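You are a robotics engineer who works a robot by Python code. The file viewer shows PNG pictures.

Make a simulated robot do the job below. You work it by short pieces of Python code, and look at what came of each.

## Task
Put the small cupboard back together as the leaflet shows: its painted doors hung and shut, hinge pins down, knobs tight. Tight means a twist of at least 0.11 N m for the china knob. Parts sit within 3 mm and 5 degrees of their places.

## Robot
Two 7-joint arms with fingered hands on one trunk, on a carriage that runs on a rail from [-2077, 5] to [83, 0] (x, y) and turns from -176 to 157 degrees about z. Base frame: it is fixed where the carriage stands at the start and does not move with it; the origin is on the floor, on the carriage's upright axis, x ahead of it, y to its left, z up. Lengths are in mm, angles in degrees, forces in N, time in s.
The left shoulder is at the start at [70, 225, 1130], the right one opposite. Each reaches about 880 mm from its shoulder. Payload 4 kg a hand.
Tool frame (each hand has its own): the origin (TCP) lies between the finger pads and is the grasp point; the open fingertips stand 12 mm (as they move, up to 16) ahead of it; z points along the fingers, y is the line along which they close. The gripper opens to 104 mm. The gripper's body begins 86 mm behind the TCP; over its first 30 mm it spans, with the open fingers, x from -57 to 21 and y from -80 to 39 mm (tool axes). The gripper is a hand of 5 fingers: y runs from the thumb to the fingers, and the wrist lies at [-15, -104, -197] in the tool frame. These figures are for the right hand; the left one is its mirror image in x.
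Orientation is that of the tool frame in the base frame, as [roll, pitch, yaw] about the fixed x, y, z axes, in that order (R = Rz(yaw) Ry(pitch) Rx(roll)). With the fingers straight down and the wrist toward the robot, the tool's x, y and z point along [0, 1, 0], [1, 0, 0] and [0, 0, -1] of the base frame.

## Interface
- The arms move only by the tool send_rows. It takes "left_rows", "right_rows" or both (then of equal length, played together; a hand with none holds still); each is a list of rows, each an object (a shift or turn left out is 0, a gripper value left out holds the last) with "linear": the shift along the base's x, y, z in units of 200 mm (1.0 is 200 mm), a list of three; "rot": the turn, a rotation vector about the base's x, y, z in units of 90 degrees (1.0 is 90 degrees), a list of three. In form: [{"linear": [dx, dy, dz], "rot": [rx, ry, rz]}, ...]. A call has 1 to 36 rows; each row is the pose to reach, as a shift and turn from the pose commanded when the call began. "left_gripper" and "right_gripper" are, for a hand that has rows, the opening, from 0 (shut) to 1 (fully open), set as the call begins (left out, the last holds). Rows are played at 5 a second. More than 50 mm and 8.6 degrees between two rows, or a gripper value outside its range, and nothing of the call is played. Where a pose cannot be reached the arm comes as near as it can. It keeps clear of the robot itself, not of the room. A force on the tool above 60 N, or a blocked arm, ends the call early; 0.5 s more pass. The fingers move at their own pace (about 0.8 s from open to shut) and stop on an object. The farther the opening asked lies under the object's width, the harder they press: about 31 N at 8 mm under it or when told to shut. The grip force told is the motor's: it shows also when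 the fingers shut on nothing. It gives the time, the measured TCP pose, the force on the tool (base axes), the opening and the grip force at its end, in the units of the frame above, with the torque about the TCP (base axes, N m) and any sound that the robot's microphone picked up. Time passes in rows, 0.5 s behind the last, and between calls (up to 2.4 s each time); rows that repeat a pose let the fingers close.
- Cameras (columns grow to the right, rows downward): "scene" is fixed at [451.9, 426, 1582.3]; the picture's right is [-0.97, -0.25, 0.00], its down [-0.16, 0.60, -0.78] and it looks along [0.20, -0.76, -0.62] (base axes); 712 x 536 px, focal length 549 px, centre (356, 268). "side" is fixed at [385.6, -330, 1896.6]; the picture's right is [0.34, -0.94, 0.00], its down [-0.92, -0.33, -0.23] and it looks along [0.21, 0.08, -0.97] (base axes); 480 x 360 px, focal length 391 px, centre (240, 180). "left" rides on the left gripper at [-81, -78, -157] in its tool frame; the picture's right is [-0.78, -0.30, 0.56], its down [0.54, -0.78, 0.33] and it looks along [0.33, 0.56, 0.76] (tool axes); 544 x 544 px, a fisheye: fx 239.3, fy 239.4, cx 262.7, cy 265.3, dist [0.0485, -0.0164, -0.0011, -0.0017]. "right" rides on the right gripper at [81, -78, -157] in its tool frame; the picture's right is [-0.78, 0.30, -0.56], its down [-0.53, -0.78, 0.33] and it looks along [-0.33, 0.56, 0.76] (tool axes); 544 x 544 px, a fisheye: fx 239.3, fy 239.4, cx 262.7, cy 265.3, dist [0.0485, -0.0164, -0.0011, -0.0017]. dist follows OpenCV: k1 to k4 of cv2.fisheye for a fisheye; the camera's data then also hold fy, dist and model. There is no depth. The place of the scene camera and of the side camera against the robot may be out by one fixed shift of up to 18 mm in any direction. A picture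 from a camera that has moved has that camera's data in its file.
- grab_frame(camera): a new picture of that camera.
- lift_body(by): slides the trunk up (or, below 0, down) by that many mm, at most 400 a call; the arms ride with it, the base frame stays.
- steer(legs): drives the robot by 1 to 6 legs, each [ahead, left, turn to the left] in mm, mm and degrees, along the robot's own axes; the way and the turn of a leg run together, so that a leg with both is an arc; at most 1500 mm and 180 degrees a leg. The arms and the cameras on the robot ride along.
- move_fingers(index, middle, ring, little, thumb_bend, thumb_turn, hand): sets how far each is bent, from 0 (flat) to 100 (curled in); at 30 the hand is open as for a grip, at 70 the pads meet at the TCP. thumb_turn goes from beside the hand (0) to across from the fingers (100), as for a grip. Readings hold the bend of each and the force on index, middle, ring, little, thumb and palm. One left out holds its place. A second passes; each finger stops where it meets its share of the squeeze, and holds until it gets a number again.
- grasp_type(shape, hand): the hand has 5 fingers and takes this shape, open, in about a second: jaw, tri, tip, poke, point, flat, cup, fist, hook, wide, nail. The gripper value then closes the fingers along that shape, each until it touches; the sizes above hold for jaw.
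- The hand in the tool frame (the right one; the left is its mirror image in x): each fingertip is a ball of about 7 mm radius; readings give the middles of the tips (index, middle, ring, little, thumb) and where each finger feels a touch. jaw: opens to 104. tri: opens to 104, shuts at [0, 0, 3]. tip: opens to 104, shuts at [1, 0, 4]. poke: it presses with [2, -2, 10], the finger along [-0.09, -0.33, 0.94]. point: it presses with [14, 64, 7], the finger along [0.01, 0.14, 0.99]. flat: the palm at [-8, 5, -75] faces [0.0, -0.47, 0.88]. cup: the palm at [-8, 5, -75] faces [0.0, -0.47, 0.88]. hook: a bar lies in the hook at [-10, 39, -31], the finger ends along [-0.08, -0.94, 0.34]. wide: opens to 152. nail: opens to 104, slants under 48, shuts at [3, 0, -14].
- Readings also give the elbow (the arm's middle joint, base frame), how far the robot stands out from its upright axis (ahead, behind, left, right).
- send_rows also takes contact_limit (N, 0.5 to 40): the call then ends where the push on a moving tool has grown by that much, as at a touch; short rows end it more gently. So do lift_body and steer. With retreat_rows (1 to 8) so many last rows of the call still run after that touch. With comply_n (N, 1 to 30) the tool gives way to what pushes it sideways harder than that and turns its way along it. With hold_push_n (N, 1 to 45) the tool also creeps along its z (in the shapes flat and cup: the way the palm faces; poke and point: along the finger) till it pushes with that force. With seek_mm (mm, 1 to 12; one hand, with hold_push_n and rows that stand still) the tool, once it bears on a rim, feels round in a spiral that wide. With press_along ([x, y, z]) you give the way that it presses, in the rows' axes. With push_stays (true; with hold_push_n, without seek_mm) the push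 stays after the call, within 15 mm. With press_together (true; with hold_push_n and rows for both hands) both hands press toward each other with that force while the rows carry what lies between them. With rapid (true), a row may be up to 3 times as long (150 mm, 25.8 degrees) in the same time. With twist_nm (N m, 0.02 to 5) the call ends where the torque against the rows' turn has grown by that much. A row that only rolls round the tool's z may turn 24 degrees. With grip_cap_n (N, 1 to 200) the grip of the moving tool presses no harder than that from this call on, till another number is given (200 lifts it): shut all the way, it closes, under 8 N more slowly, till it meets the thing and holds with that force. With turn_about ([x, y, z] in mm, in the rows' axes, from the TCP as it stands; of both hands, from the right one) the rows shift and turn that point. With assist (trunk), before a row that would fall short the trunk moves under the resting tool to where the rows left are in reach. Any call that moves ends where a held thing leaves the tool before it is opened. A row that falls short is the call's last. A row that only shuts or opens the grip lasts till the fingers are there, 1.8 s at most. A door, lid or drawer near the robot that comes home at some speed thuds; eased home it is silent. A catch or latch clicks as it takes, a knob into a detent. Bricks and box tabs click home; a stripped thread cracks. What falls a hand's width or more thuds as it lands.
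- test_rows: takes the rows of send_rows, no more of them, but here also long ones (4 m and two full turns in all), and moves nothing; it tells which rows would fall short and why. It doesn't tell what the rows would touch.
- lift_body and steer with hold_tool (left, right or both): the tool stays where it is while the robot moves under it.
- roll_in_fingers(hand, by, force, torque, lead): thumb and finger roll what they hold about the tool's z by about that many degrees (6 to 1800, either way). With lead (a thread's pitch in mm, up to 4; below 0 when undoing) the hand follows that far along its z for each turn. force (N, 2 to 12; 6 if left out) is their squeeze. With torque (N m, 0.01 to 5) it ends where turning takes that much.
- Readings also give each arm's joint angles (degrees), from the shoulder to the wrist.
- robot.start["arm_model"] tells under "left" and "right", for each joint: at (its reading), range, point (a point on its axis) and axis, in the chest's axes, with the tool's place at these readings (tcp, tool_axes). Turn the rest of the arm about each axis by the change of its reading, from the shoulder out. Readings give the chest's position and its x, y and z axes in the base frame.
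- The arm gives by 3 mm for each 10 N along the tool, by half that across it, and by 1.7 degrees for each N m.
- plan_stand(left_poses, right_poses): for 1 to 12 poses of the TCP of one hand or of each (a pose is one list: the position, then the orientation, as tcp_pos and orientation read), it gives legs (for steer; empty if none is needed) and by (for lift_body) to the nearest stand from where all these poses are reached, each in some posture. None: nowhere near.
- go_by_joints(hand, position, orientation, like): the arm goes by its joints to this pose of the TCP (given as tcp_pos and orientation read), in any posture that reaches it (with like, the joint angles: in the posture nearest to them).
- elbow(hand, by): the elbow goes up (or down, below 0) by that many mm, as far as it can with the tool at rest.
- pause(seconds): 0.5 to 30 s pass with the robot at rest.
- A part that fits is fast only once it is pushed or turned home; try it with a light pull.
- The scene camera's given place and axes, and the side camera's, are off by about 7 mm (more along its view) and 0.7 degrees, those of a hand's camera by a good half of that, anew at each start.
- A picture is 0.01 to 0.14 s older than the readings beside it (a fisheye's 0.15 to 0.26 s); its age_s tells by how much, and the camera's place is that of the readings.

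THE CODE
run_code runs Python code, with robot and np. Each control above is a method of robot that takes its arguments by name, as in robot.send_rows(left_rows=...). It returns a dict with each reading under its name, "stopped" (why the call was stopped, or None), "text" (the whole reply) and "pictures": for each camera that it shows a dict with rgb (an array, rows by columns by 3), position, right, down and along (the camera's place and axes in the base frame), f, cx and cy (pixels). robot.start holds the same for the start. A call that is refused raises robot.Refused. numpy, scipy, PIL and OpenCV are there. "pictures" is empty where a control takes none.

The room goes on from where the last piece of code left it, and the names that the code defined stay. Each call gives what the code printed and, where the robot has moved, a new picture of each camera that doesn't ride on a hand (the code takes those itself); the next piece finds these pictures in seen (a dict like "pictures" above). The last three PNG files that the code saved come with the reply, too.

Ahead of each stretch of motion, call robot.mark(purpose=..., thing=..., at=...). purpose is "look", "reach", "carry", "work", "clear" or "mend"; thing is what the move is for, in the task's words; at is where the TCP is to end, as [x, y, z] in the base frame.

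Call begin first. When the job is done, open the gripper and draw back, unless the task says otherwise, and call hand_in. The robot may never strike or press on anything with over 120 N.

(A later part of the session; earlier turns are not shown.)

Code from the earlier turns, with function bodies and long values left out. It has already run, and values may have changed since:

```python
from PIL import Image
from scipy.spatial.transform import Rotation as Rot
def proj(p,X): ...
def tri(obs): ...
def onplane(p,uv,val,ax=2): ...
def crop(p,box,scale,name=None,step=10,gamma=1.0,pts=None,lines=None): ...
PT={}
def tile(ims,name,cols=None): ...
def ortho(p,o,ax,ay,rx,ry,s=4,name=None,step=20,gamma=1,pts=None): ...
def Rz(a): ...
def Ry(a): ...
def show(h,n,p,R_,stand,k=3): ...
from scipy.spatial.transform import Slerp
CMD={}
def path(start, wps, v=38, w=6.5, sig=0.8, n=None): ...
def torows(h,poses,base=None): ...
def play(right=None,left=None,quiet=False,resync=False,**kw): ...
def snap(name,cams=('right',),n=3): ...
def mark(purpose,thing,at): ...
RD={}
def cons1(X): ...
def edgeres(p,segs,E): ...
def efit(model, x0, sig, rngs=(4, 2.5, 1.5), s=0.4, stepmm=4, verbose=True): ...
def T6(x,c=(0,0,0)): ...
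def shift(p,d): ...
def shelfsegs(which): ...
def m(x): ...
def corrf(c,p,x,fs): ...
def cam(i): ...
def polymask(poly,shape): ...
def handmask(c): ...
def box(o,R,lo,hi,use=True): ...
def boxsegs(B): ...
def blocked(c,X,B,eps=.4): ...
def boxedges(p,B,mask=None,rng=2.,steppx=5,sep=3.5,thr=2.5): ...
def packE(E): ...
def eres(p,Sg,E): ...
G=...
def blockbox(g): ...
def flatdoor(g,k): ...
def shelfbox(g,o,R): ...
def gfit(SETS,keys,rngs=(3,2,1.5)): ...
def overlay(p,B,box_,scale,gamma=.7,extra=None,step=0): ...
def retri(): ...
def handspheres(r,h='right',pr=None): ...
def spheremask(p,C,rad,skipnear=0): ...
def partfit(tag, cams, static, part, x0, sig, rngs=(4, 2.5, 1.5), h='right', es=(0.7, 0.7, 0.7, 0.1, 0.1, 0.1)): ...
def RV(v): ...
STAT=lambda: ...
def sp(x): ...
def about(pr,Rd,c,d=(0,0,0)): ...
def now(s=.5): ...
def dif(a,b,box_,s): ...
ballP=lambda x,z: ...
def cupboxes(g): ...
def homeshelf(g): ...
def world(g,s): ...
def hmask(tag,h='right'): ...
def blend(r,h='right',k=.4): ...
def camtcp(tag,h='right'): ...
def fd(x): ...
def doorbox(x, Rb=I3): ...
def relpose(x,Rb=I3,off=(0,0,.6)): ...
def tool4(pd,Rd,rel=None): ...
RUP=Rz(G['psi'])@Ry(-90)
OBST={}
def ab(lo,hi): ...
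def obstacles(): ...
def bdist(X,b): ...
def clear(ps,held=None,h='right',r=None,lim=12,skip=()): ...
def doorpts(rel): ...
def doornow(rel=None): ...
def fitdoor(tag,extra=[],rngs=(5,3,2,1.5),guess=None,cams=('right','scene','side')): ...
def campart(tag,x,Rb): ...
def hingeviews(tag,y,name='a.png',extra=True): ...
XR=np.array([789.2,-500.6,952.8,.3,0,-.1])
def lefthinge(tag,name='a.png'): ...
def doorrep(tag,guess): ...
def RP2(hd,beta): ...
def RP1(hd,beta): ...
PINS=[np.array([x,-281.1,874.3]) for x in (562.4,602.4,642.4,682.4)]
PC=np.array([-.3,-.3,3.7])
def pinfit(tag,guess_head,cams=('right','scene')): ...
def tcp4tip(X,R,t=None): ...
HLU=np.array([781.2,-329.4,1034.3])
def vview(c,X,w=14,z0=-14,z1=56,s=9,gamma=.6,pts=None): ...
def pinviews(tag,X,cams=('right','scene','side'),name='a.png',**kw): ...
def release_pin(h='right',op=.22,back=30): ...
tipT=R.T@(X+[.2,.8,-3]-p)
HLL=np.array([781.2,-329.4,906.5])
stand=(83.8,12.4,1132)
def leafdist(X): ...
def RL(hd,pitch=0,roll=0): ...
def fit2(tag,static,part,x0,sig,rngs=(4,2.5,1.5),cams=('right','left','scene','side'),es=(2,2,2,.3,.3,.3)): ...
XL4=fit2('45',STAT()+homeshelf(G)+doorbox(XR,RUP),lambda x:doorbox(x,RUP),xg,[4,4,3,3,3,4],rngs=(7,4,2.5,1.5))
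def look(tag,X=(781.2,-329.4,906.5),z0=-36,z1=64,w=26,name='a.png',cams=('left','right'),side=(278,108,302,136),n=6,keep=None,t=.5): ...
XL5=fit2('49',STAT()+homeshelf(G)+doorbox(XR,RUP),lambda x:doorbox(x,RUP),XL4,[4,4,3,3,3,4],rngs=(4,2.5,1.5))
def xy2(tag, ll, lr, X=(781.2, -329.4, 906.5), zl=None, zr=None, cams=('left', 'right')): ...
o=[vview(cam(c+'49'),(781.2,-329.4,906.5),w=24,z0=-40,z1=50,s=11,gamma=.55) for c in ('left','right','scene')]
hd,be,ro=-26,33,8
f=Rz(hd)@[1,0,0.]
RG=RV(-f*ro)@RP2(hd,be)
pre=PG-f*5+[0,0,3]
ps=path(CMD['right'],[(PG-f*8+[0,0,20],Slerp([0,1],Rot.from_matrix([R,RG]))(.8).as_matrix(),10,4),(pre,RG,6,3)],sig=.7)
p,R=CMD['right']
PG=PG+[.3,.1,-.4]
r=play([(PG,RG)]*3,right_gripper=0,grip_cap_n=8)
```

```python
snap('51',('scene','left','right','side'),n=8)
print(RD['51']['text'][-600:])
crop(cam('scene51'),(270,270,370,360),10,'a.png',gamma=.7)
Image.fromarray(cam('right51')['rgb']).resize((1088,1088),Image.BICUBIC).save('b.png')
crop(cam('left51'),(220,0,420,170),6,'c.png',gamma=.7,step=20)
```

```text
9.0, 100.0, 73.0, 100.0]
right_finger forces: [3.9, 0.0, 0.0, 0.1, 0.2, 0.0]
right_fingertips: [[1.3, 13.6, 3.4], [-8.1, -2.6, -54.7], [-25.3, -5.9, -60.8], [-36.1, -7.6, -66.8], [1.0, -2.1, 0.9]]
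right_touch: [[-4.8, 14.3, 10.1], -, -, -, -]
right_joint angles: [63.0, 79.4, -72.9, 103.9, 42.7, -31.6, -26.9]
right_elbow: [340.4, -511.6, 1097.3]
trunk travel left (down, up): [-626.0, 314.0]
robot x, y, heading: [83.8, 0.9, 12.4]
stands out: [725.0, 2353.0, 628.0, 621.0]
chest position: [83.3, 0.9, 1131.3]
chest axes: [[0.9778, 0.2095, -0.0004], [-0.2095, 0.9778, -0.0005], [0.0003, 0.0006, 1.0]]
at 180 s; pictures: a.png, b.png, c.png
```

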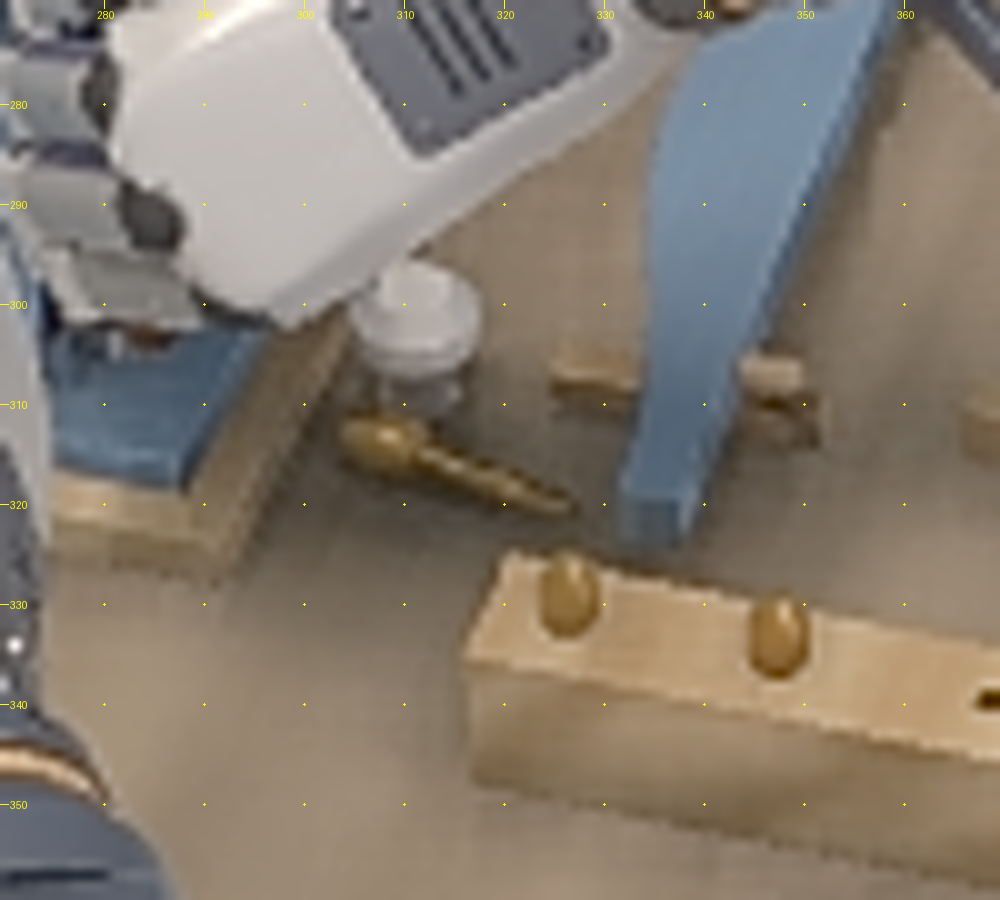

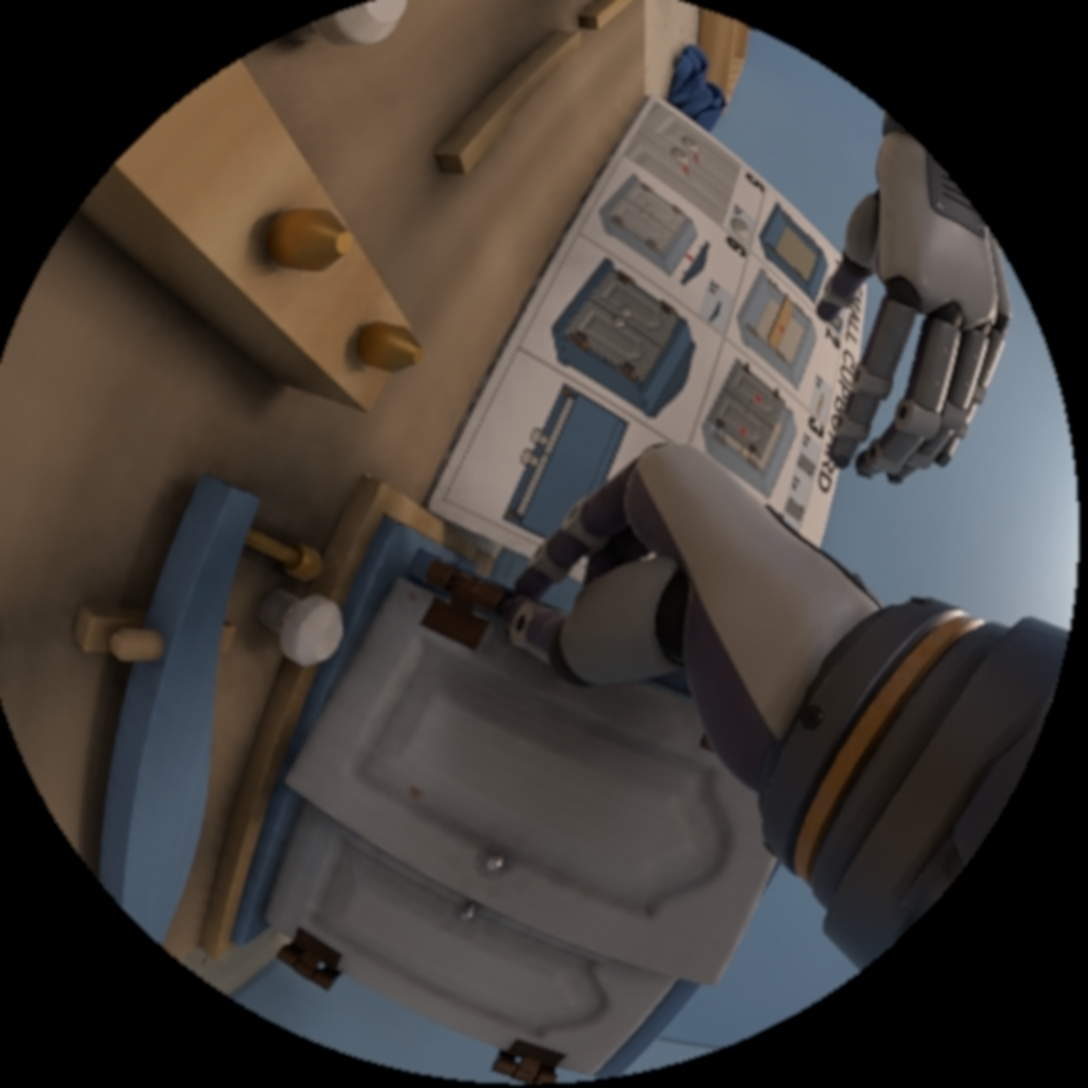

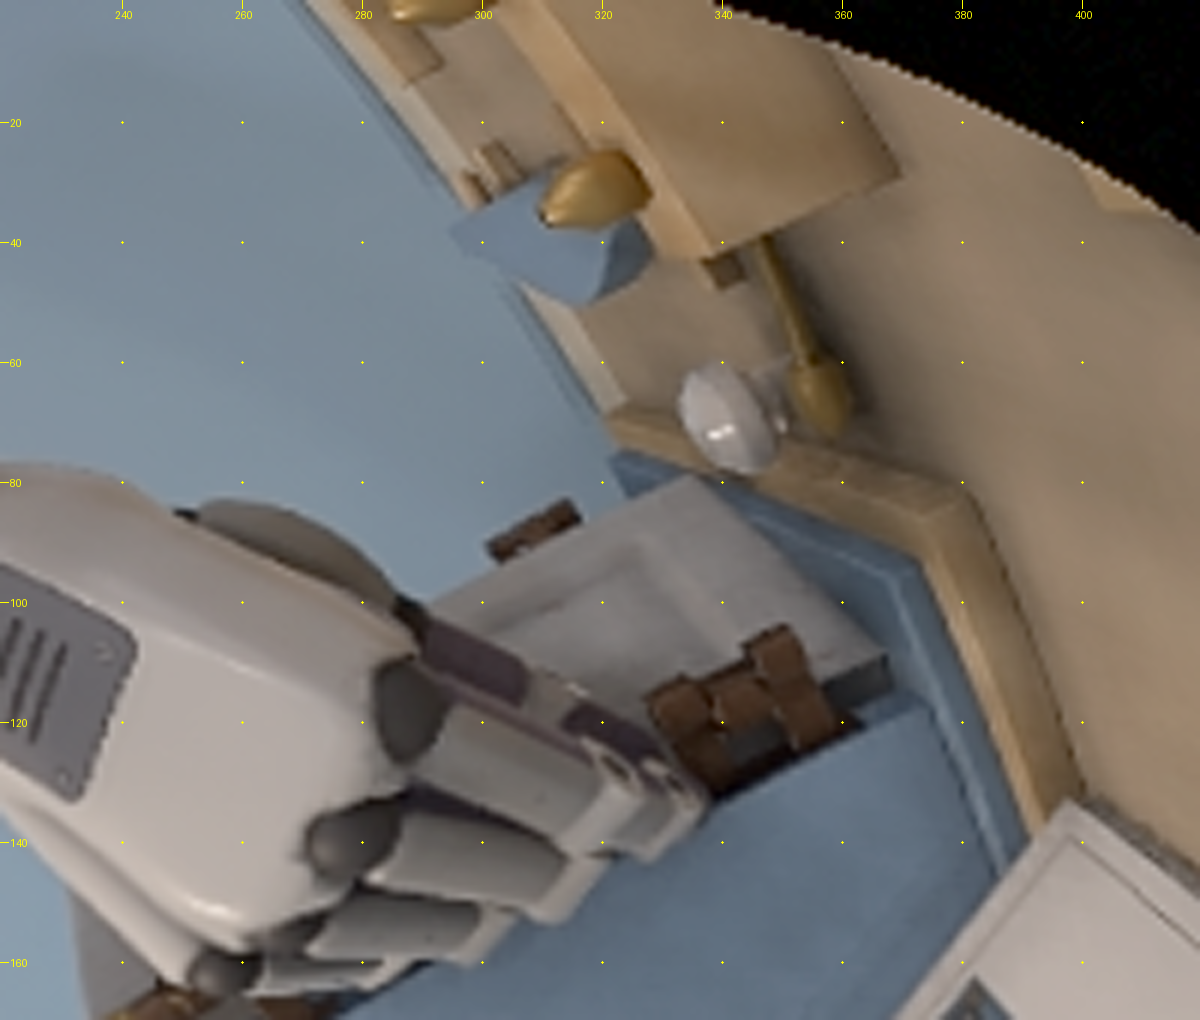

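```python
pg,Rg=about((XL5[:3],RV(XL5[3:6])@RUP),Rz(7),(783,-331,1018))
xg=np.r_[pg,np.degrees(Rot.from_matrix(Rg@RUP.T).as_rotvec())]
XL6=fit2('51',STAT()+homeshelf(G)+doorbox(XR,RUP),lambda x:doorbox(x,RUP),xg,[4,4,3,3,3,4],rngs=(7,4,2.5,1.5))
def doorinfo(x,side=1):
    Rd=RV(x[3:6])@RUP
    for sx in (64,-64): print('knuckle',x[:3]+Rd@[sx,60*side,7.7])
    print('bottom hinge',x[:3]+Rd@[-100,54.2*side,0],'bottom free',x[:3]+Rd@[-100,-54.2*side,0],'top free',x[:3]+Rd@[100,-54.2*side,0],'n',Rd[:,2])
doorinfo(XL6)
B=doorbox(XL6,RUP)+doorbox(XR,RUP)+STAT()
tile([overlay(cam('scene51'),B,(200,140,345,330),5,gamma=.65),overlay(cam('side51'),B,(275,45,420,180),7,gamma=.65)],'a.png')
print(tri([(cam('scene51'),(304,313)),(cam('left51'),(357.7,72.5))]))
print(tri([(cam('scene51'),(308,314.3)),(cam('left51'),(356.2,65)),(cam('right51'),(152,280.5))]))
print(onplane(cam('scene51'),(327,320.5),835))
tile([ortho(cam(c+'51'),(0,0,837),(0,-1,0),(-1,0,0),(300,400),(-775,-670),6,step=10,gamma=.6) for c in ('scene','right','left')],'b.png')
```

```text
right51 part 108 mad 0.12 static 347 mad 0.17
  left51 part 20 mad 0.29 static 132 mad 0.20
  scene51 part 38 mad 0.19 static 233 mad 0.30
  side51 part 35 mad 0.22 static 94 mad 0.10
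  x [ 775.99 -390.63  953.48    0.06   -2.74  -16.66] sd [0.27 0.2  0.24 0.1  0.14 0.28] cam [-1.62 -2.07 -0.12  0.02 -0.33 -0.03  0.26  1.45 -1.31 -0.23 -0.13 -0.12]
knuckle [ 782.9  -330.58 1017.53]
knuckle [ 788.95 -331.33  889.67]
bottom hinge [ 796.35 -339.32  854.03] bottom free [ 765.09 -443.11  853.16] top free [ 755.63 -441.94 1052.93] n [-0.96  0.29 -0.05]
(array([ 748.92, -342.63,  843.25]), array([[-0.41, -0.1 ],
       [-0.05, -0.26]]))
(array([ 740.73, -345.64,  839.78]), array([[ 0.07, -0.36],
       [-0.01,  0.17],
       [-0.12, -0.15]]))
[ 700.49 -342.34  835.  ]
at 180 s; pictures: b.png
```

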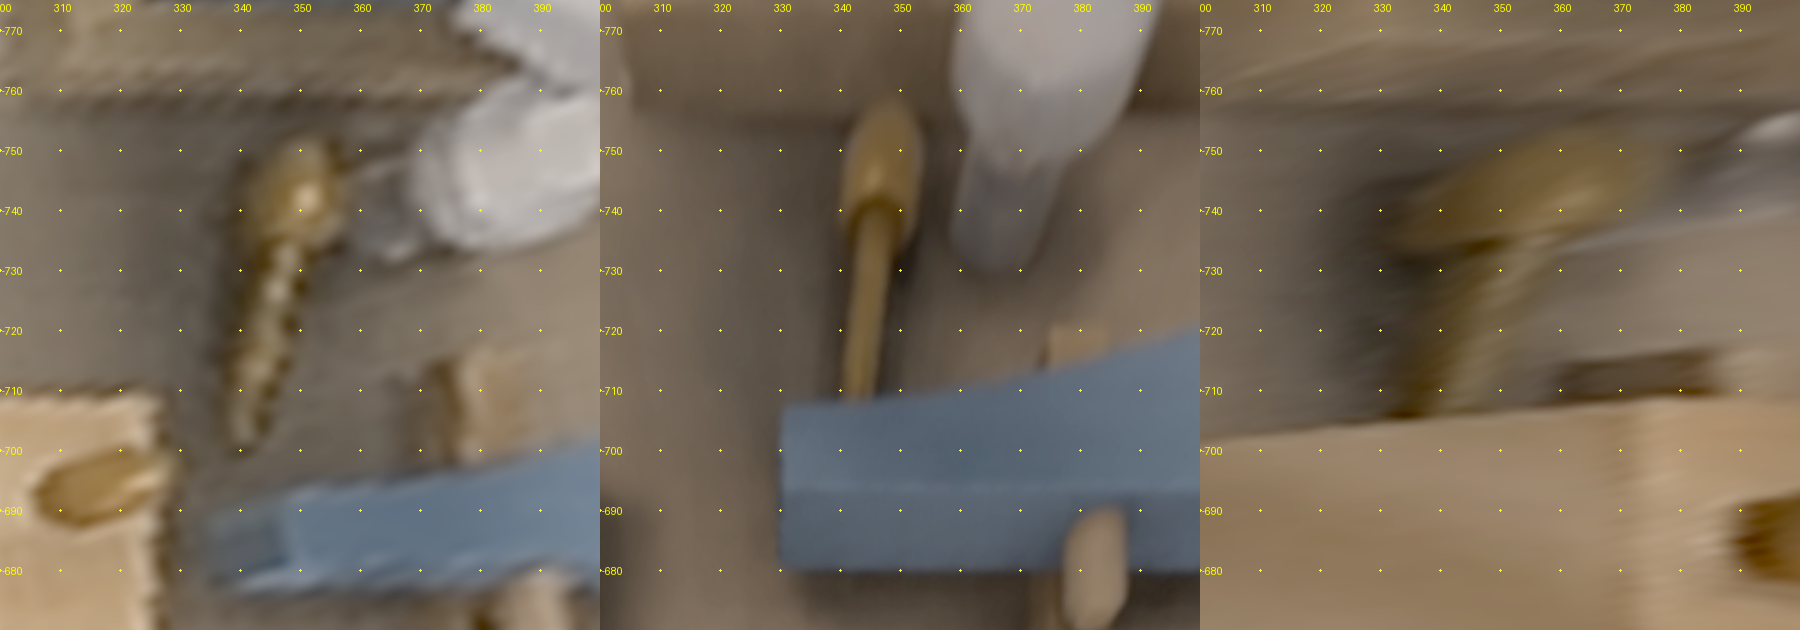

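```python
OBST['ldoor']=doorbox(XL6,RUP)[0]
Rd=RV(XL6[3:6])@RUP; n=Rd[:,2].copy(); n[2]=0; n/=np.linalg.norm(n); Pc=XL6[:3]+Rd@[64,-43,0]; print(Pc,n)
RQ=RP2(-18,25); TC=np.array([.5,-.5,3.6])
at=lambda d:Pc+n*(6.3+d)-RQ@TC
p,R=CMD['right']
ps=path(CMD['right'],[(p-f*14+[0,2,5],R,10),(p-f*38+[0,-8,30],R,24),(at(22)+[0,10,-10],RQ,32),(at(5),RQ,14),(at(-9),RQ,3.5)],sig=.7)
clear(ps[1:],r=RD['49'],lim=10); print(robot.test_rows(right_rows=torows('right',ps))['text'][:200])
mark('mend','left door',at(-9))
r=play(ps)
look('52',keep='51',z0=-58,z1=32,cams=('left','scene'),side=(275,92,345,162) and None)
crop(cam('side51'),(275,92,345,162),9,'b.png',gamma=.6)
tile([crop(cam('side'+t),(275,92,345,162),10,gamma=.6) for t in ('51','52')],'b.png')
```

```text
[ 760.56 -431.43 1017.06] [-0.96  0.29  0.  ]
13 rows; near: {('hand', 'cup8'): (3.0, 0, 17), ('hand', 'ldoor'): (-10.9, 12, 83), ('hand', 'hll'): (5.5, 0, 17)}
every row is in reach
right fingertips at the last pose, as now bent (base frame): [[767.0, -419.0, 1017.0], [715.0, -419.0, 1050.0], [715.0, -422.0, 1068.0], [714.0, -423.0, 1080.0], [759.0, -432.0, 
t=185.2 right stopped: None tcp [ 758.1 -430.5 1019.8] cmd [ 760.4 -430.8 1019. ] rot err [-0.2  0.3  0.2] F [0.0, -0.5, 0.7] M [0.02, -0.03, 0.0] w 0.0 gf 7.7
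   q [65.3, 97.2, -70.3, 100.1, 114.1, -16.0, -97.8] elbow [246.9, -539.7, 1147.4] ff [0.0, 0.1, 0.0, 0.0, 0.0, 0.1] tips [[2.0, 2.8, 3.7], [-9.3, -4.0, -47.8], [-25.2, -6.6, -56.0], [-35.7, -7.6, -62.1], [0.5, -7.7, 4.6]]
    right joints allow a turn about the tool's z of: [120.0, -160.0]
F [-0.26, 0.12, -0.2] tcp [758.2, -430.5, 1019.7] w 0.0 ff [0.0, 0.1, 0.0, 0.1, 0.0, 0.0] bend [69.0, 94.0, 96.0, 98.0, 70.0, 100.0] tips [2.0, 2.8, 3.7] [-1.0, -6.9, 4.5] None
[[-0.94, -0.33], [-0.92, -0.4]]
at 189 s; pictures: scene, side, a.png, b.png
```

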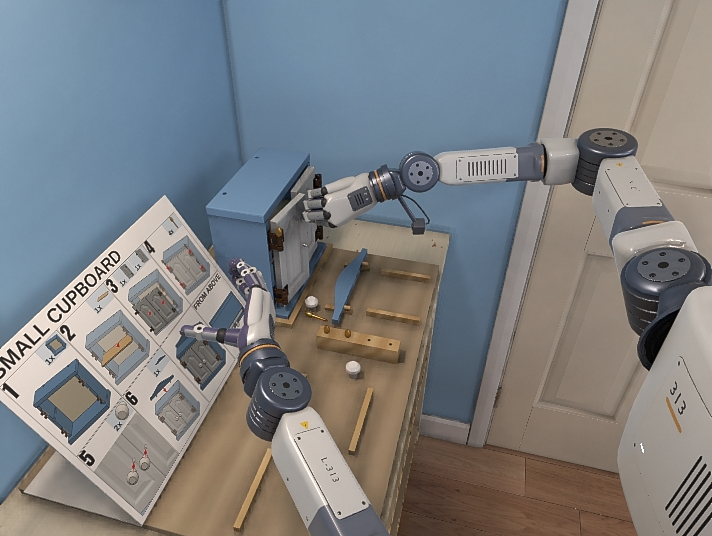

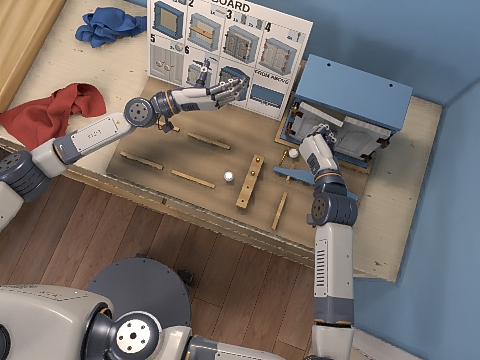

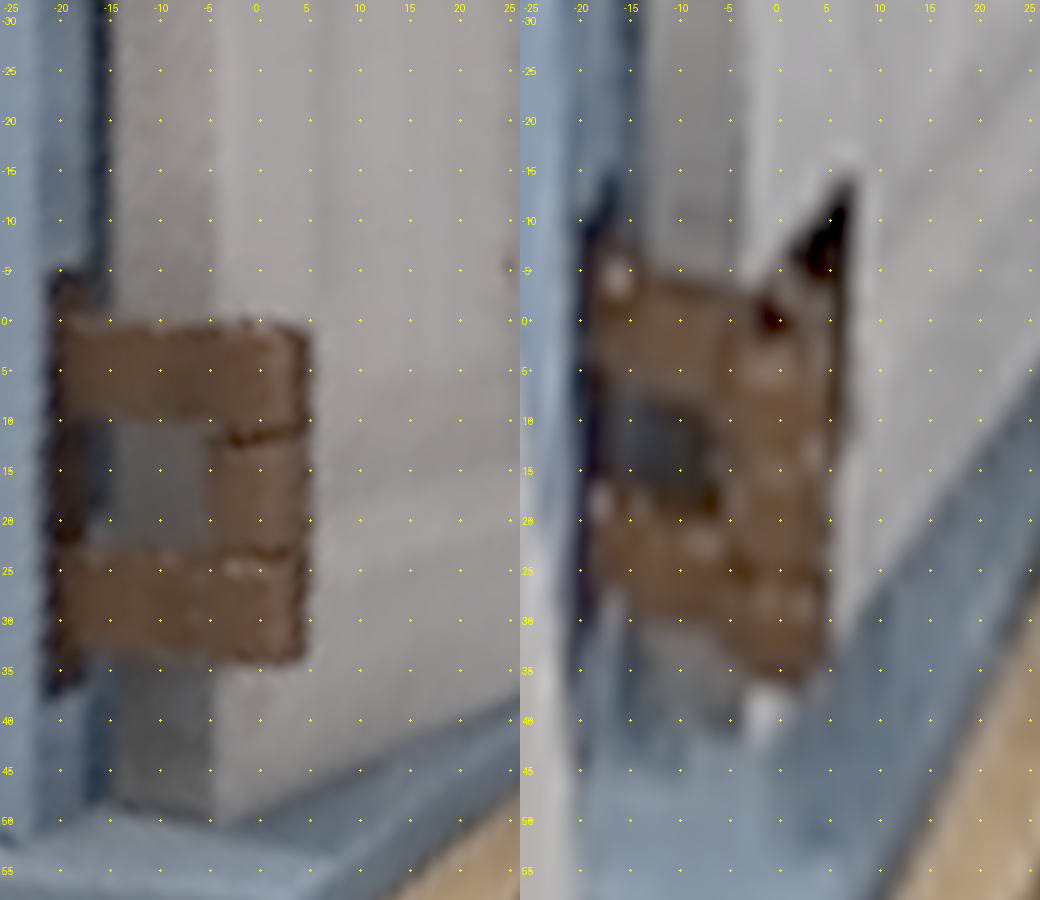

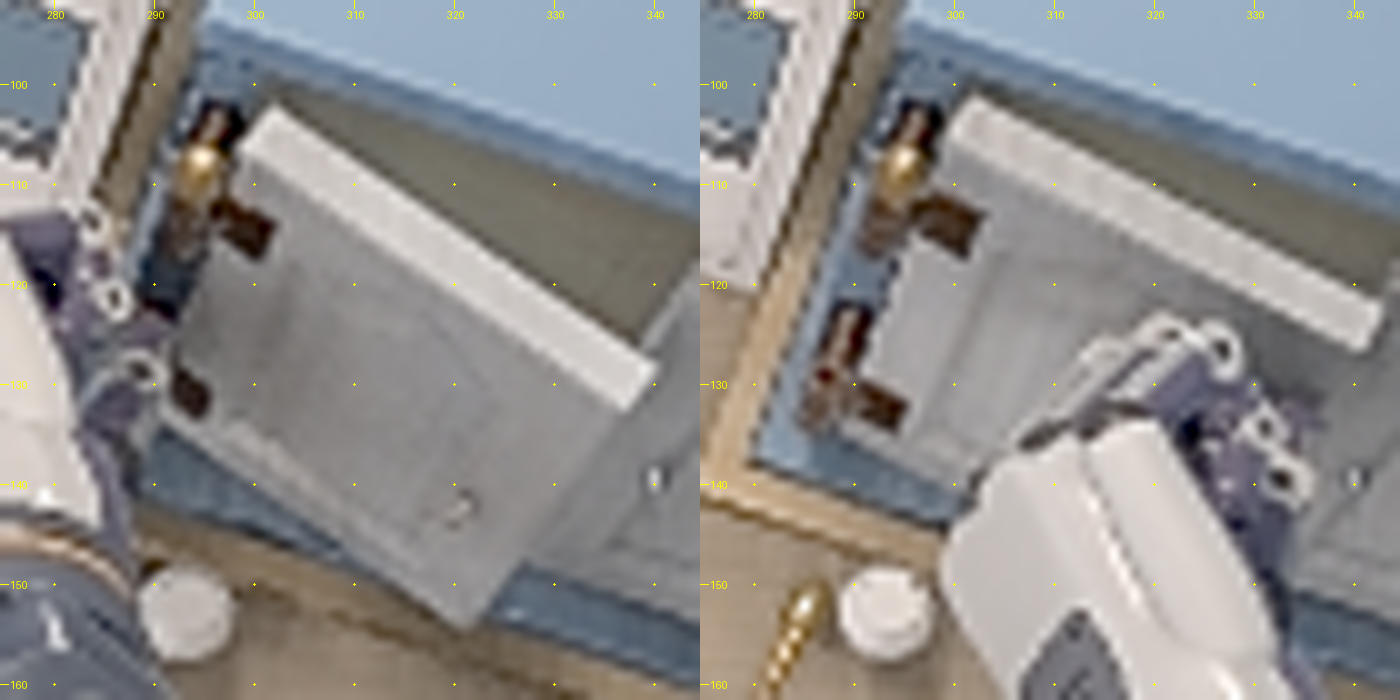

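```python
snap('52',('right','scene','side','left'),n=8)
xg=np.array([780.5,-389.8,953,0,0,-8.5])
XL7=fit2('52',STAT()+homeshelf(G)+doorbox(XR,RUP),lambda x:doorbox(x,RUP),xg,[4,4,3,3,3,4],rngs=(5,3,2,1.5)); doorinfo(XL7)
o=[vview(cam(c+'52'),(781.2,-329.4,906.5),w=22,z0=-45,z1=20,s=14,gamma=.55) for c in ('left','right')]; tile([a for a,b in o],'a.png'); print([b for a,b in o])
print(PINS, PT, tipT, HLL, HLU)
for t in ('32','33','34','38','39'): print(t,RD[t]['right_tcp_pos'],RD[t]['right_orientation'],RD[t]['right_joint angles'])
print(RP2(0,25))
```

```text
right52 part 45 mad 0.10 static 417 mad 0.22
  left52 part 44 mad 0.12 static 159 mad 0.22
  scene52 part 43 mad 0.23 static 223 mad 0.30
  side52 part 33 mad 0.19 static 94 mad 0.10
  x [ 780.01 -390.75  954.34   -0.15    0.05   -9.14] sd [0.16 0.17 0.22 0.19 0.1  0.17] cam [-2.71 -0.35 -0.05 -0.17 -0.06 -0.02  0.5   1.34 -1.67 -0.16 -0.09 -0.04]
knuckle [ 782.13 -330.13 1018.18]
knuckle [ 781.99 -330.46  890.18]
bottom hinge [ 788.61 -337.51  854.2 ] bottom free [ 771.19 -444.5   854.49] top free [ 771.42 -443.99 1054.49] n [-0.99  0.16  0.  ]
[array([-0.94, -0.33,  0.  ]), array([ 0.49, -0.87,  0.  ])]
[array([ 562.4, -281.1,  874.3]), array([ 602.4, -281.1,  874.3]), array([ 642.4, -281.1,  874.3]), array([ 682.4, -281.1,  874.3])] {'LDtl': array([738.23,  74.5 , 856.91]), 'LDtr': array([737.86, -33.3 , 857.67]), 'LDbr': array([537.44, -32.42, 857.56]), 'LDbl': array([538.09,  75.67, 855.14]), 'RDtl': array([737.89, -70.05, 857.49]), 'RDtr': array([ 737.25, -177.84,  858.01]), 'RDbr': array([ 536.85, -177.07,  857.63]), 'RDbl': array([537.24, -70.08, 857.24]), 'p1': array([ 682.91, -281.45,  873.54]), 'p2': array([ 642.53, -281.59,  873.8 ]), 'p3': array([ 602.59, -281.17,  873.59]), 'p4': array([ 562.54, -281.18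,  873.96]), 'kA': array([ 616.36, -221.18,  855.13]), 'LDs': array([632.8 , -13.86, 867.28]), 'RDs': array([632.53, -88.69, 866.57]), 'TBL': array([ 910.79, -320.14, 1076.26]), 'TBR': array([ 911.1 , -568.23, 1076.56]), 'TFR': array([ 804.  , -569.34, 1074.96]), 'TFL': array([ 803.55, -320.09, 1075.25]), 'hL': array([ 898.52, -369.34, 1076.74]), 'hR': array([ 898.53, -519.15, 1076.3 ]), 'kB': array([ 740.48, -367.19,  855.55]), 'Cbl': array([ 675.2 , -329.79,  856.03]), 'Ctl': array([ 687.26, -329.61,  854.46]), 'Cbr': array([ 675.47, -573.41,  853.08]), 'Ctr': array([ 686.9 , -572.27,  854.59]), 'Sfl': array([ 624.83, -338.76,  857.04]), 'Sfr': array([ 624.44, -564.55,  856.26]), 'Snl': array([ 528.2 , -338.44,  860.15]), 'LU1': array([ 781.39, -329.32, 1034.65]), 'LU2': array([ 780.47, -329.05, 1011.94]), 'LL1': array([ 781.  , -329.05,  907.03]), 'LL2': array([ 780.66, -329.05,  883.4 ]), 'RL1': array([ 781.43, -558.27,  906.82]), 'Snr': array([ 527.24, -565.11,  854.99]), 'RU1': array([ 780.11, -558.39, 1034.3 ]), 'TFLu': array([ 804.78, -321.03, 1060.01])} [37.22  0.47 21.43] [ 781.2 -329.4  906.5] [ 781.2 -329.4 1034.3]
32 [559.1, -280.4, 893.6] [-179.8, 65.1, -172.0] [64.2, 110.8, -101.8, 129.1, 29.2, 17.7, -36.8]
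33 [560.2, -281.5, 876.5] [-179.8, 65.1, -172.0] [67.7, 109.1, -107.6, 127.5, 31.6, 18.3, -41.4]
34 [558.5, -281.2, 920.8] [-179.6, 65.1, -171.8] [59.2, 113.6, -93.7, 131.4, 26.8, 17.5, -30.6]
38 [602.6, -281.6, 876.5] [179.8, 65.0, 179.7] [106.7, 110.1, -135.7, 126.6, -21.4, 4.3, 11.9]
39 [597.0, -281.2, 923.7] [179.8, 64.9, 179.7] [85.8, 110.1, -110.9, 131.1, -20.3, 3.9, 18.8]
[[-0.42  0.    0.91]
 [ 0.    1.    0.  ]
 [-0.91  0.   -0.42]]
at 189 s; pictures: a.png
```

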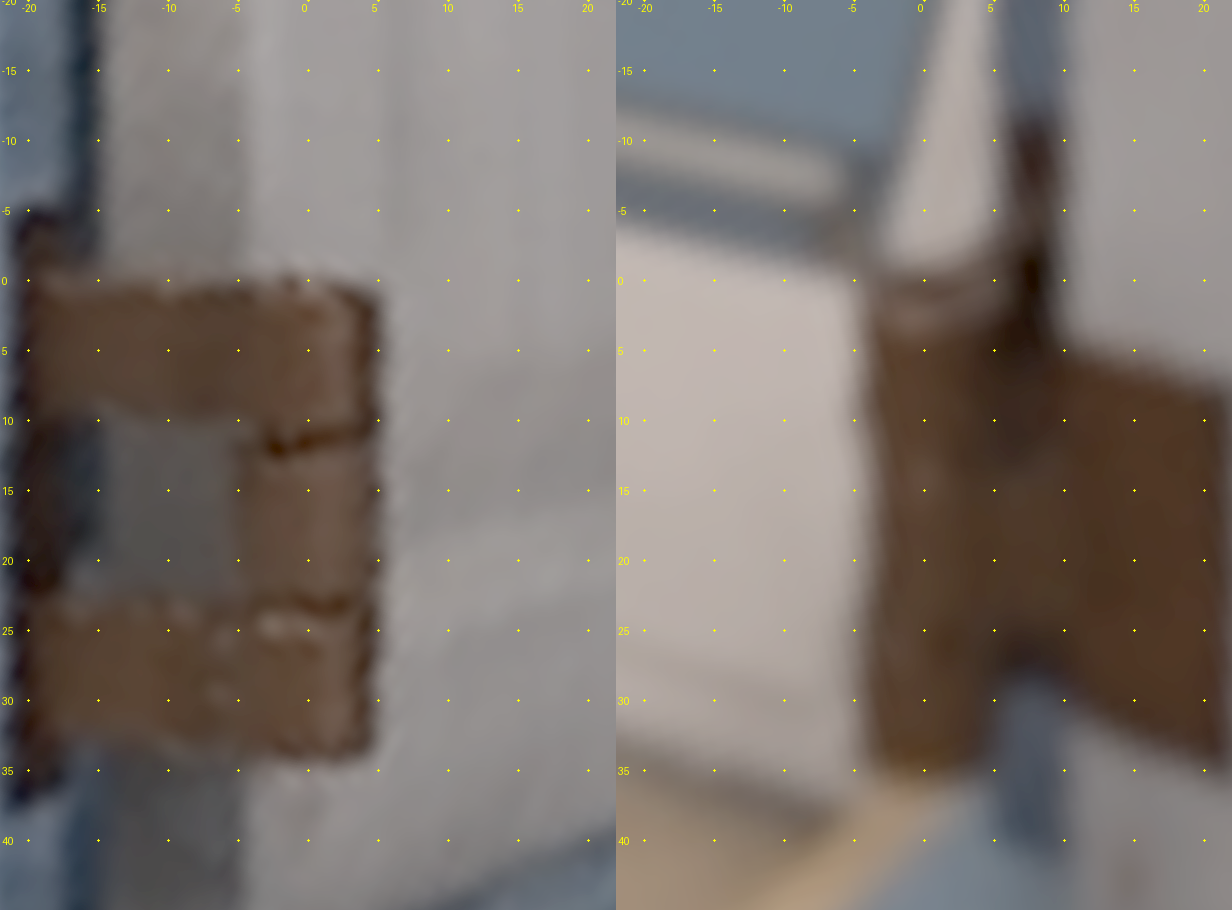

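```python
OBST['ldoor']=doorbox(XL7,RUP)[0]; OBST['pins']=ab((676,-287,866),(688,-275,886)); OBST['fallen']=ab((699,-351,833),(752,-339,845))
RK=RP2(0,25); PK=np.array([642.4,-281.6,875.8])-RK@PC
p,R=CMD['right']
ps=path(CMD['right'],[(p+n*25,R,22),(PK+[-4,-18,55],RK,38),(PK+[0,0,20],RK,18),(PK,RK,7)],sig=.7)
clear(ps[1:],r=RD['38'],lim=14); print(robot.test_rows(right_rows=torows('right',ps))['text'][:100])
mark('reach','hinge pin',PK)
r=play(ps,right_gripper=.2)
look('53',X=(642.4,-281.1,866.9),z0=-14,z1=40,w=26,cams=('right','scene','left'),side=None)
```

```text
12 rows; near: {('hand', 'block'): (1.2, 11, 17)}
every row is in reach
right fingertips at the last pose, as now bent (base frame): [[641.0, -276.0, 
t=192.4 right stopped: None tcp [ 637.8 -280.8  878.2] cmd [ 638.9 -281.3  877.1] rot err [ 0.  -0.1  0.1] F [-0.3, -0.2, 0.6] M [-0.02, 0.0, 0.0] w 20.8 gf 0.0
   q [117.2, 105.4, -142.6, 121.5, 140.3, -5.0, -146.8] elbow [207.6, -540.9, 1079.6] ff [0.1, 0.0, 0.0, 0.0, 0.0, 0.0] tips [[0.7, 16.9, 5.0], [-8.7, -2.9, -46.9], [-24.1, -7.1, -56.0], [-36.1, -7.8, -62.3], [-0.3, -18.1, 2.4]]
    right joints allow a turn about the tool's z of: [0.0, 0.0]
F [-0.03, -0.21, -0.23] tcp [637.7, -280.9, 878.1] w 20.8 ff [0.0, 0.0, 0.1, 0.0, 0.1, 0.0] bend [62.0, 93.0, 95.0, 96.0, 63.0, 100.0] tips [0.7, 16.9, 5.0] [-0.3, -18.1, 2.4] None
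[[0.4, -0.91], [-0.97, -0.26], [-0.99, 0.14]]
at 193 s; pictures: scene, side, a.png
```

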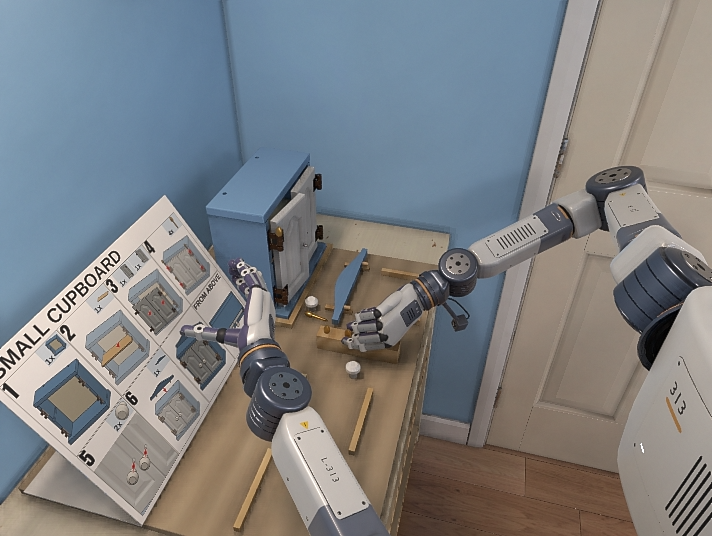

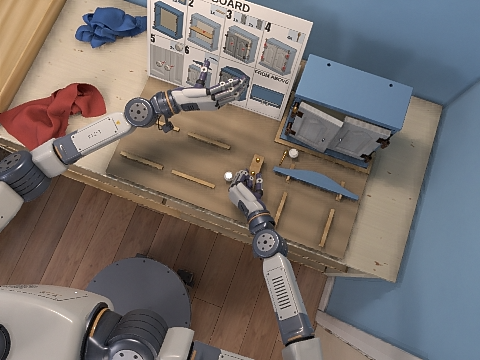

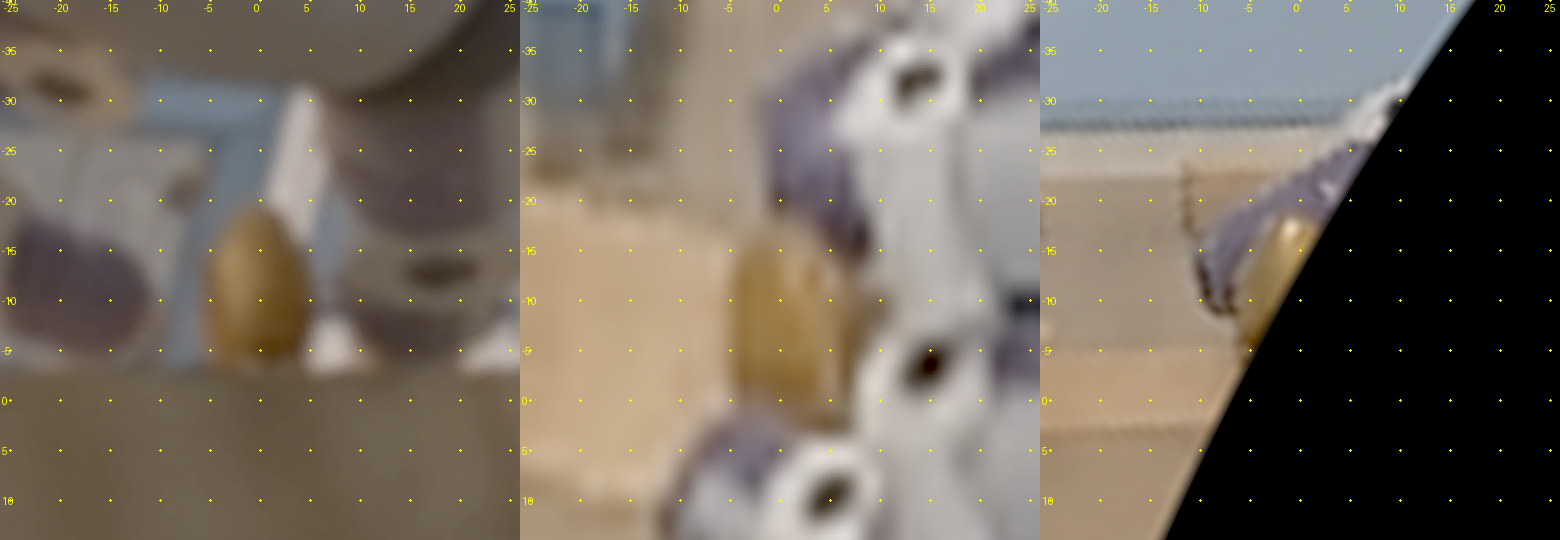

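```python
PK=PK+[-.4,-1.4,-.3]
r=play([(PK,RK)]*3,right_gripper=0,grip_cap_n=8)
look('54',X=(642.4,-281.1,866.9),z0=-14,z1=40,w=26,cams=('right','scene'),side=None)
```

```text
t=194.0 right stopped: None tcp [ 637.5 -282.   878.4] cmd [ 638.5 -282.7  876.8] rot err [-0.  -0.   0.1] F [0.3, -0.1, 0.3] M [0.02, -0.04, 0.0] w 5.4 gf 3.8
   q [117.0, 105.7, -142.2, 121.5, 140.2, -5.3, -146.7] elbow [203.4, -541.0, 1082.0] ff [6.2, 0.0, 0.0, 0.0, 6.0, 0.0] tips [[1.3, 10.8, 4.0], [-8.6, -2.4, -47.7], [-24.3, -6.8, -56.7], [-36.2, -8.1, -62.8], [0.3, -10.5, 2.6]]
    right_touch: [[1.0, 5.8, 3.4], -, -, -, [0.0, -6.1, 4.3]] | right joints allow a turn about the tool's z of: [0.0, 0.0]
F [0.45, 0.1, 0.33] tcp [637.6, -282.1, 878.4] w 7.7 ff [4.4, 0.0, 0.1, 0.0, 3.9, 0.1] bend [66.0, 97.0, 99.0, 100.0, 67.0, 100.0] tips [1.3, 10.8, 4.0] [0.3, -10.5, 2.6] [[1.9, 6.6, 3.8], None, None, None, [-0.4, -4.6, 3.1]]
[[0.41, -0.91], [-0.97, -0.26]]
at 194 s; pictures: scene, side, a.png
```

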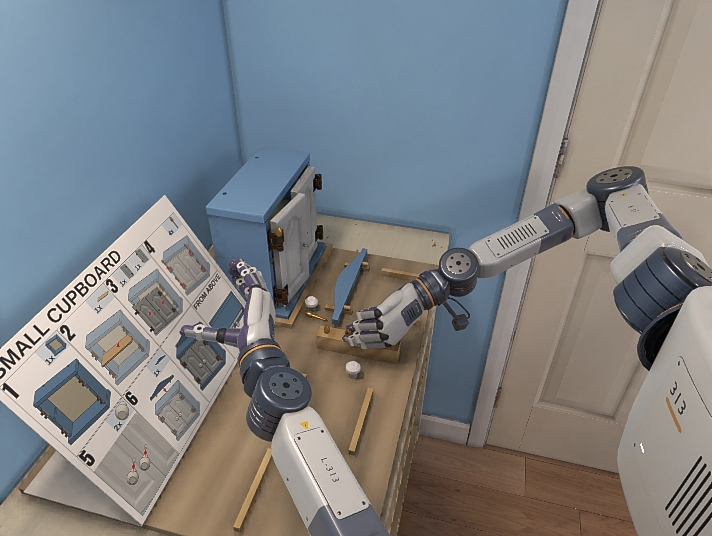

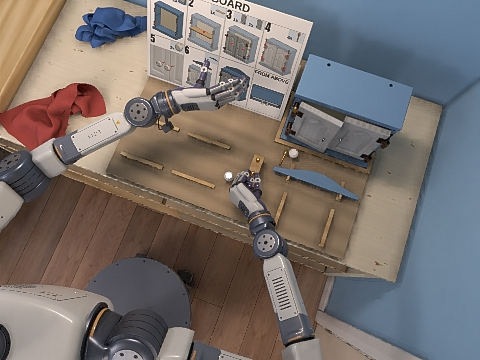

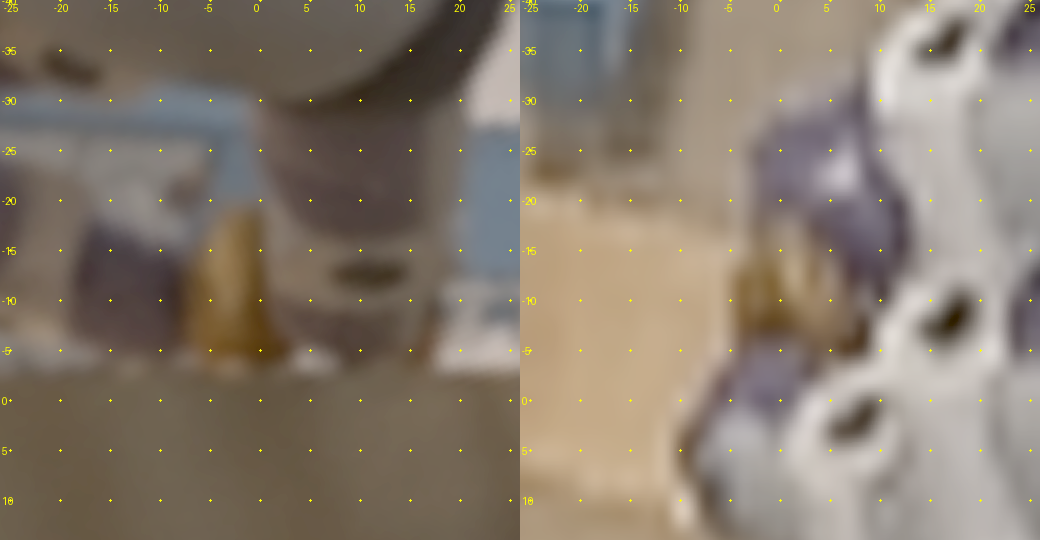

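```python
RI=RP2(-20,25); PI=np.array([780.7,-330.8,956.5])-RI@PC
fI=Rz(-20)@[1,0,0.]
ps=path(CMD['right'],[(PK+[0,0,14],RK,7),(PK+[0,0,46],RK,14),(PK+[25,-8,72],None,26),(PI-fI*22+[0,0,4],RI,34),(PI,RI,9)],sig=.7)
held=np.array([PC+RK.T@[0,0,-z] for z in (20,30,42)])
clear(ps[5:],held,r=RD['54'],lim=12)
mark('carry','hinge pin',PI+[0,0,-40])
r=play(ps)
look('55',keep='52',z0=-20,z1=66,w=20,cams=('left','right','scene'),side=None)
```

```text
8 rows; near: {('held', 'cup8'): (5.5, 7, 2), ('held', 'hll'): (8.0, 7, 2), ('hand', 'ldoor'): (4.1, 7, 83), ('hand', 'cup1'): (11.3, 7, 17), ('hand', 'cup9'): (10.7, 7, 65), ('hand', 'hlu'): (10.4, 7, 65), ('held', 'ldoor'): (10.3, 7, 0)}
t=198.4 right stopped: None tcp [ 778.1 -328.5  958.4] cmd [ 777.5 -329.3  957.8] rot err [0.1 0.5 0.1] F [0.1, 0.2, -0.3] M [-0.04, -0.01, 0.01] w 7.8 gf 3.1
   q [-30.2, 111.6, 1.7, 107.8, 144.1, 17.8, -111.5] elbow [345.6, -497.2, 1233.3] ff [3.7, 0.0, 0.1, 0.0, 3.7, 0.1] tips [[1.3, 10.8, 4.0], [-9.1, -2.4, -53.3], [-24.7, -6.2, -61.9], [-36.8, -7.2, -67.6], [0.3, -10.5, 2.6]]
    right_touch: [[1.0, 6.1, 4.0], -, -, -, [-0.5, -6.4, 3.4]] | right joints allow a turn about the tool's z of: [90.0, -60.0]
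F [0.09, -0.15, -0.11] tcp [777.7, -328.7, 958.2] w 7.8 ff [3.7, 0.1, 0.0, 0.0, 3.7, 0.0] bend [66.0, 98.0, 99.0, 100.0, 67.0, 100.0] tips [1.3, 10.8, 4.0] [0.3, -10.5, 2.6] [[1.2, 5.9, 4.5], None, None, None, [0.3, -5.5, 3.6]]
[[-0.94, -0.33], [0.08, -1.0], [-0.92, -0.4]]
at 199 s; pictures: scene, side, a.png
```

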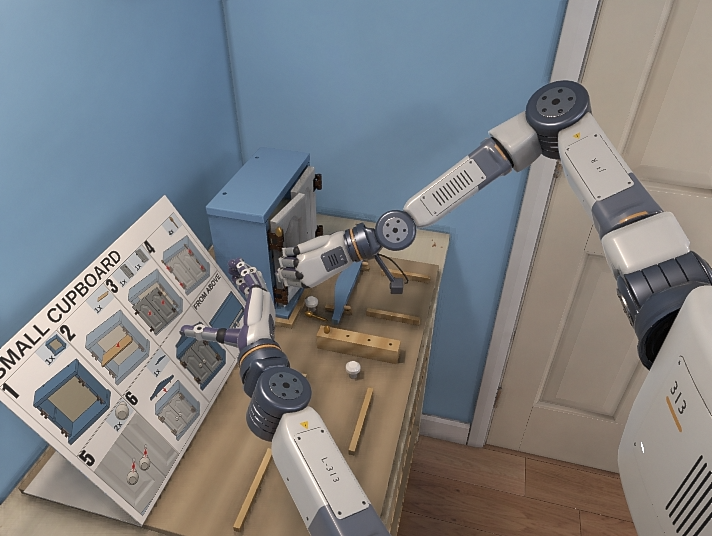

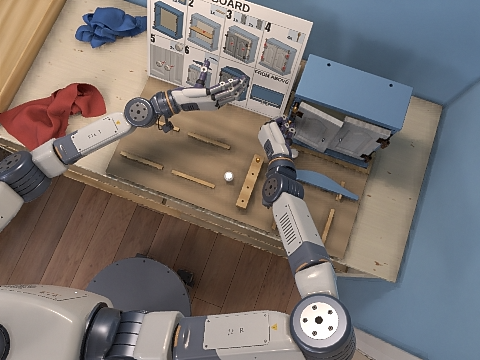

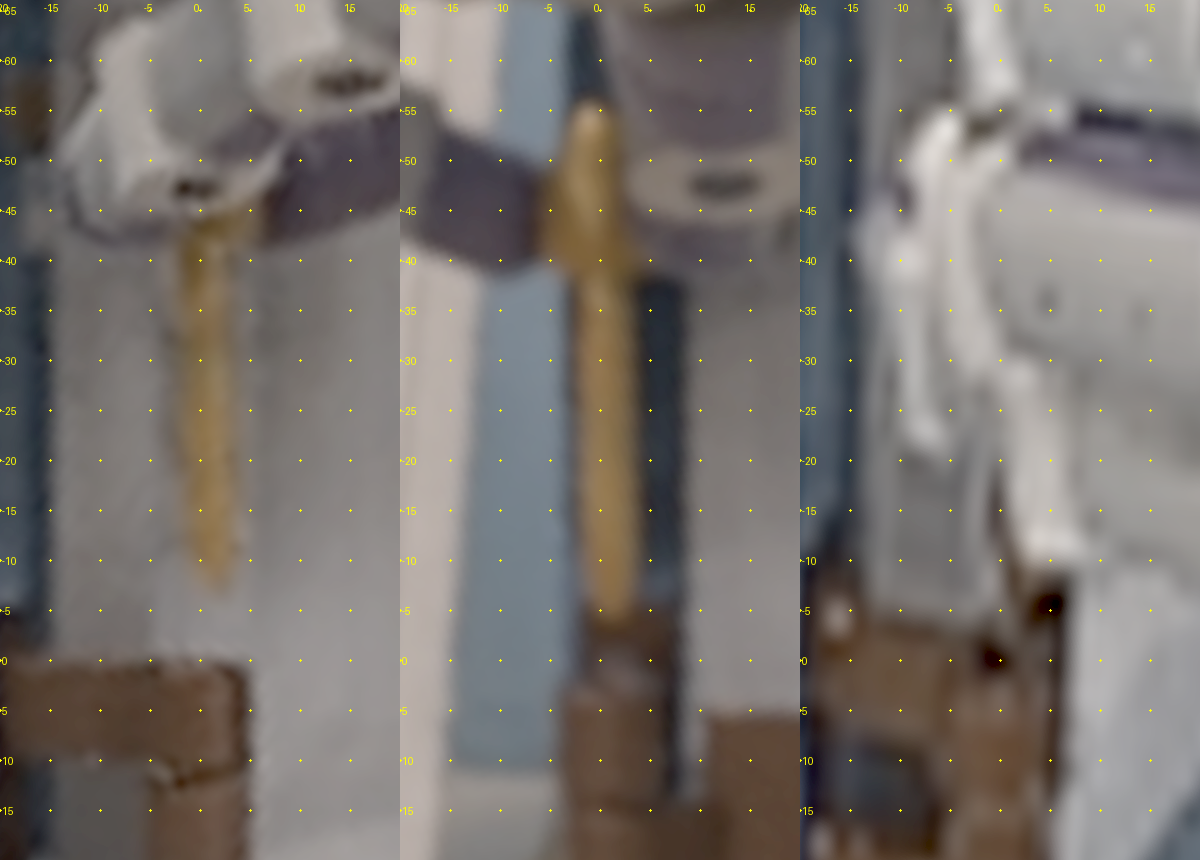

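```python
p,R=CMD['right']; tip=p+R@PC+[0,0,-42]
tg=about((p,R),RV([2.7,-.9,0]),tip,(2.0,-.1,-4))
r=play(path((p,R),[tg+(3,1.5)],sig=.5))
look('56',keep='52',z0=-20,z1=66,w=20,cams=('left','right'),side=None)
```

```text
t=200.1 right stopped: None tcp [ 776.3 -331.4  954.6] cmd [ 778.9 -331.5  953.8] rot err [-0.1  0.4  0. ] F [0.1, -0.2, 0.1] M [0.0, 0.0, 0.0] w 7.8 gf 4.1
   q [-31.6, 107.4, 4.4, 107.1, 141.0, 16.9, -110.5] elbow [333.4, -507.6, 1207.9] ff [3.8, 0.1, 0.1, 0.0, 3.7, 0.0] tips [[1.3, 10.8, 4.0], [-9.1, -2.4, -53.3], [-24.7, -6.2, -61.9], [-36.8, -7.2, -67.6], [0.3, -10.5, 2.6]]
    right_touch: [[0.9, 5.6, 4.1], -, -, -, [0.4, -6.4, 2.7]] | right joints allow a turn about the tool's z of: [90.0, -230.0]
F [-0.22, -0.14, -0.1] tcp [776.3, -331.4, 954.7] w 7.8 ff [3.7, 0.0, 0.1, 0.0, 3.7, 0.0] bend [66.0, 98.0, 99.0, 100.0, 67.0, 100.0] tips [1.3, 10.8, 4.0] [0.3, -10.5, 2.6] [[0.8, 5.6, 3.7], None, None, None, [0.1, -6.3, 2.6]]
[[-0.94, -0.33], [0.08, -1.0]]
at 201 s; pictures: scene, side, a.png
```

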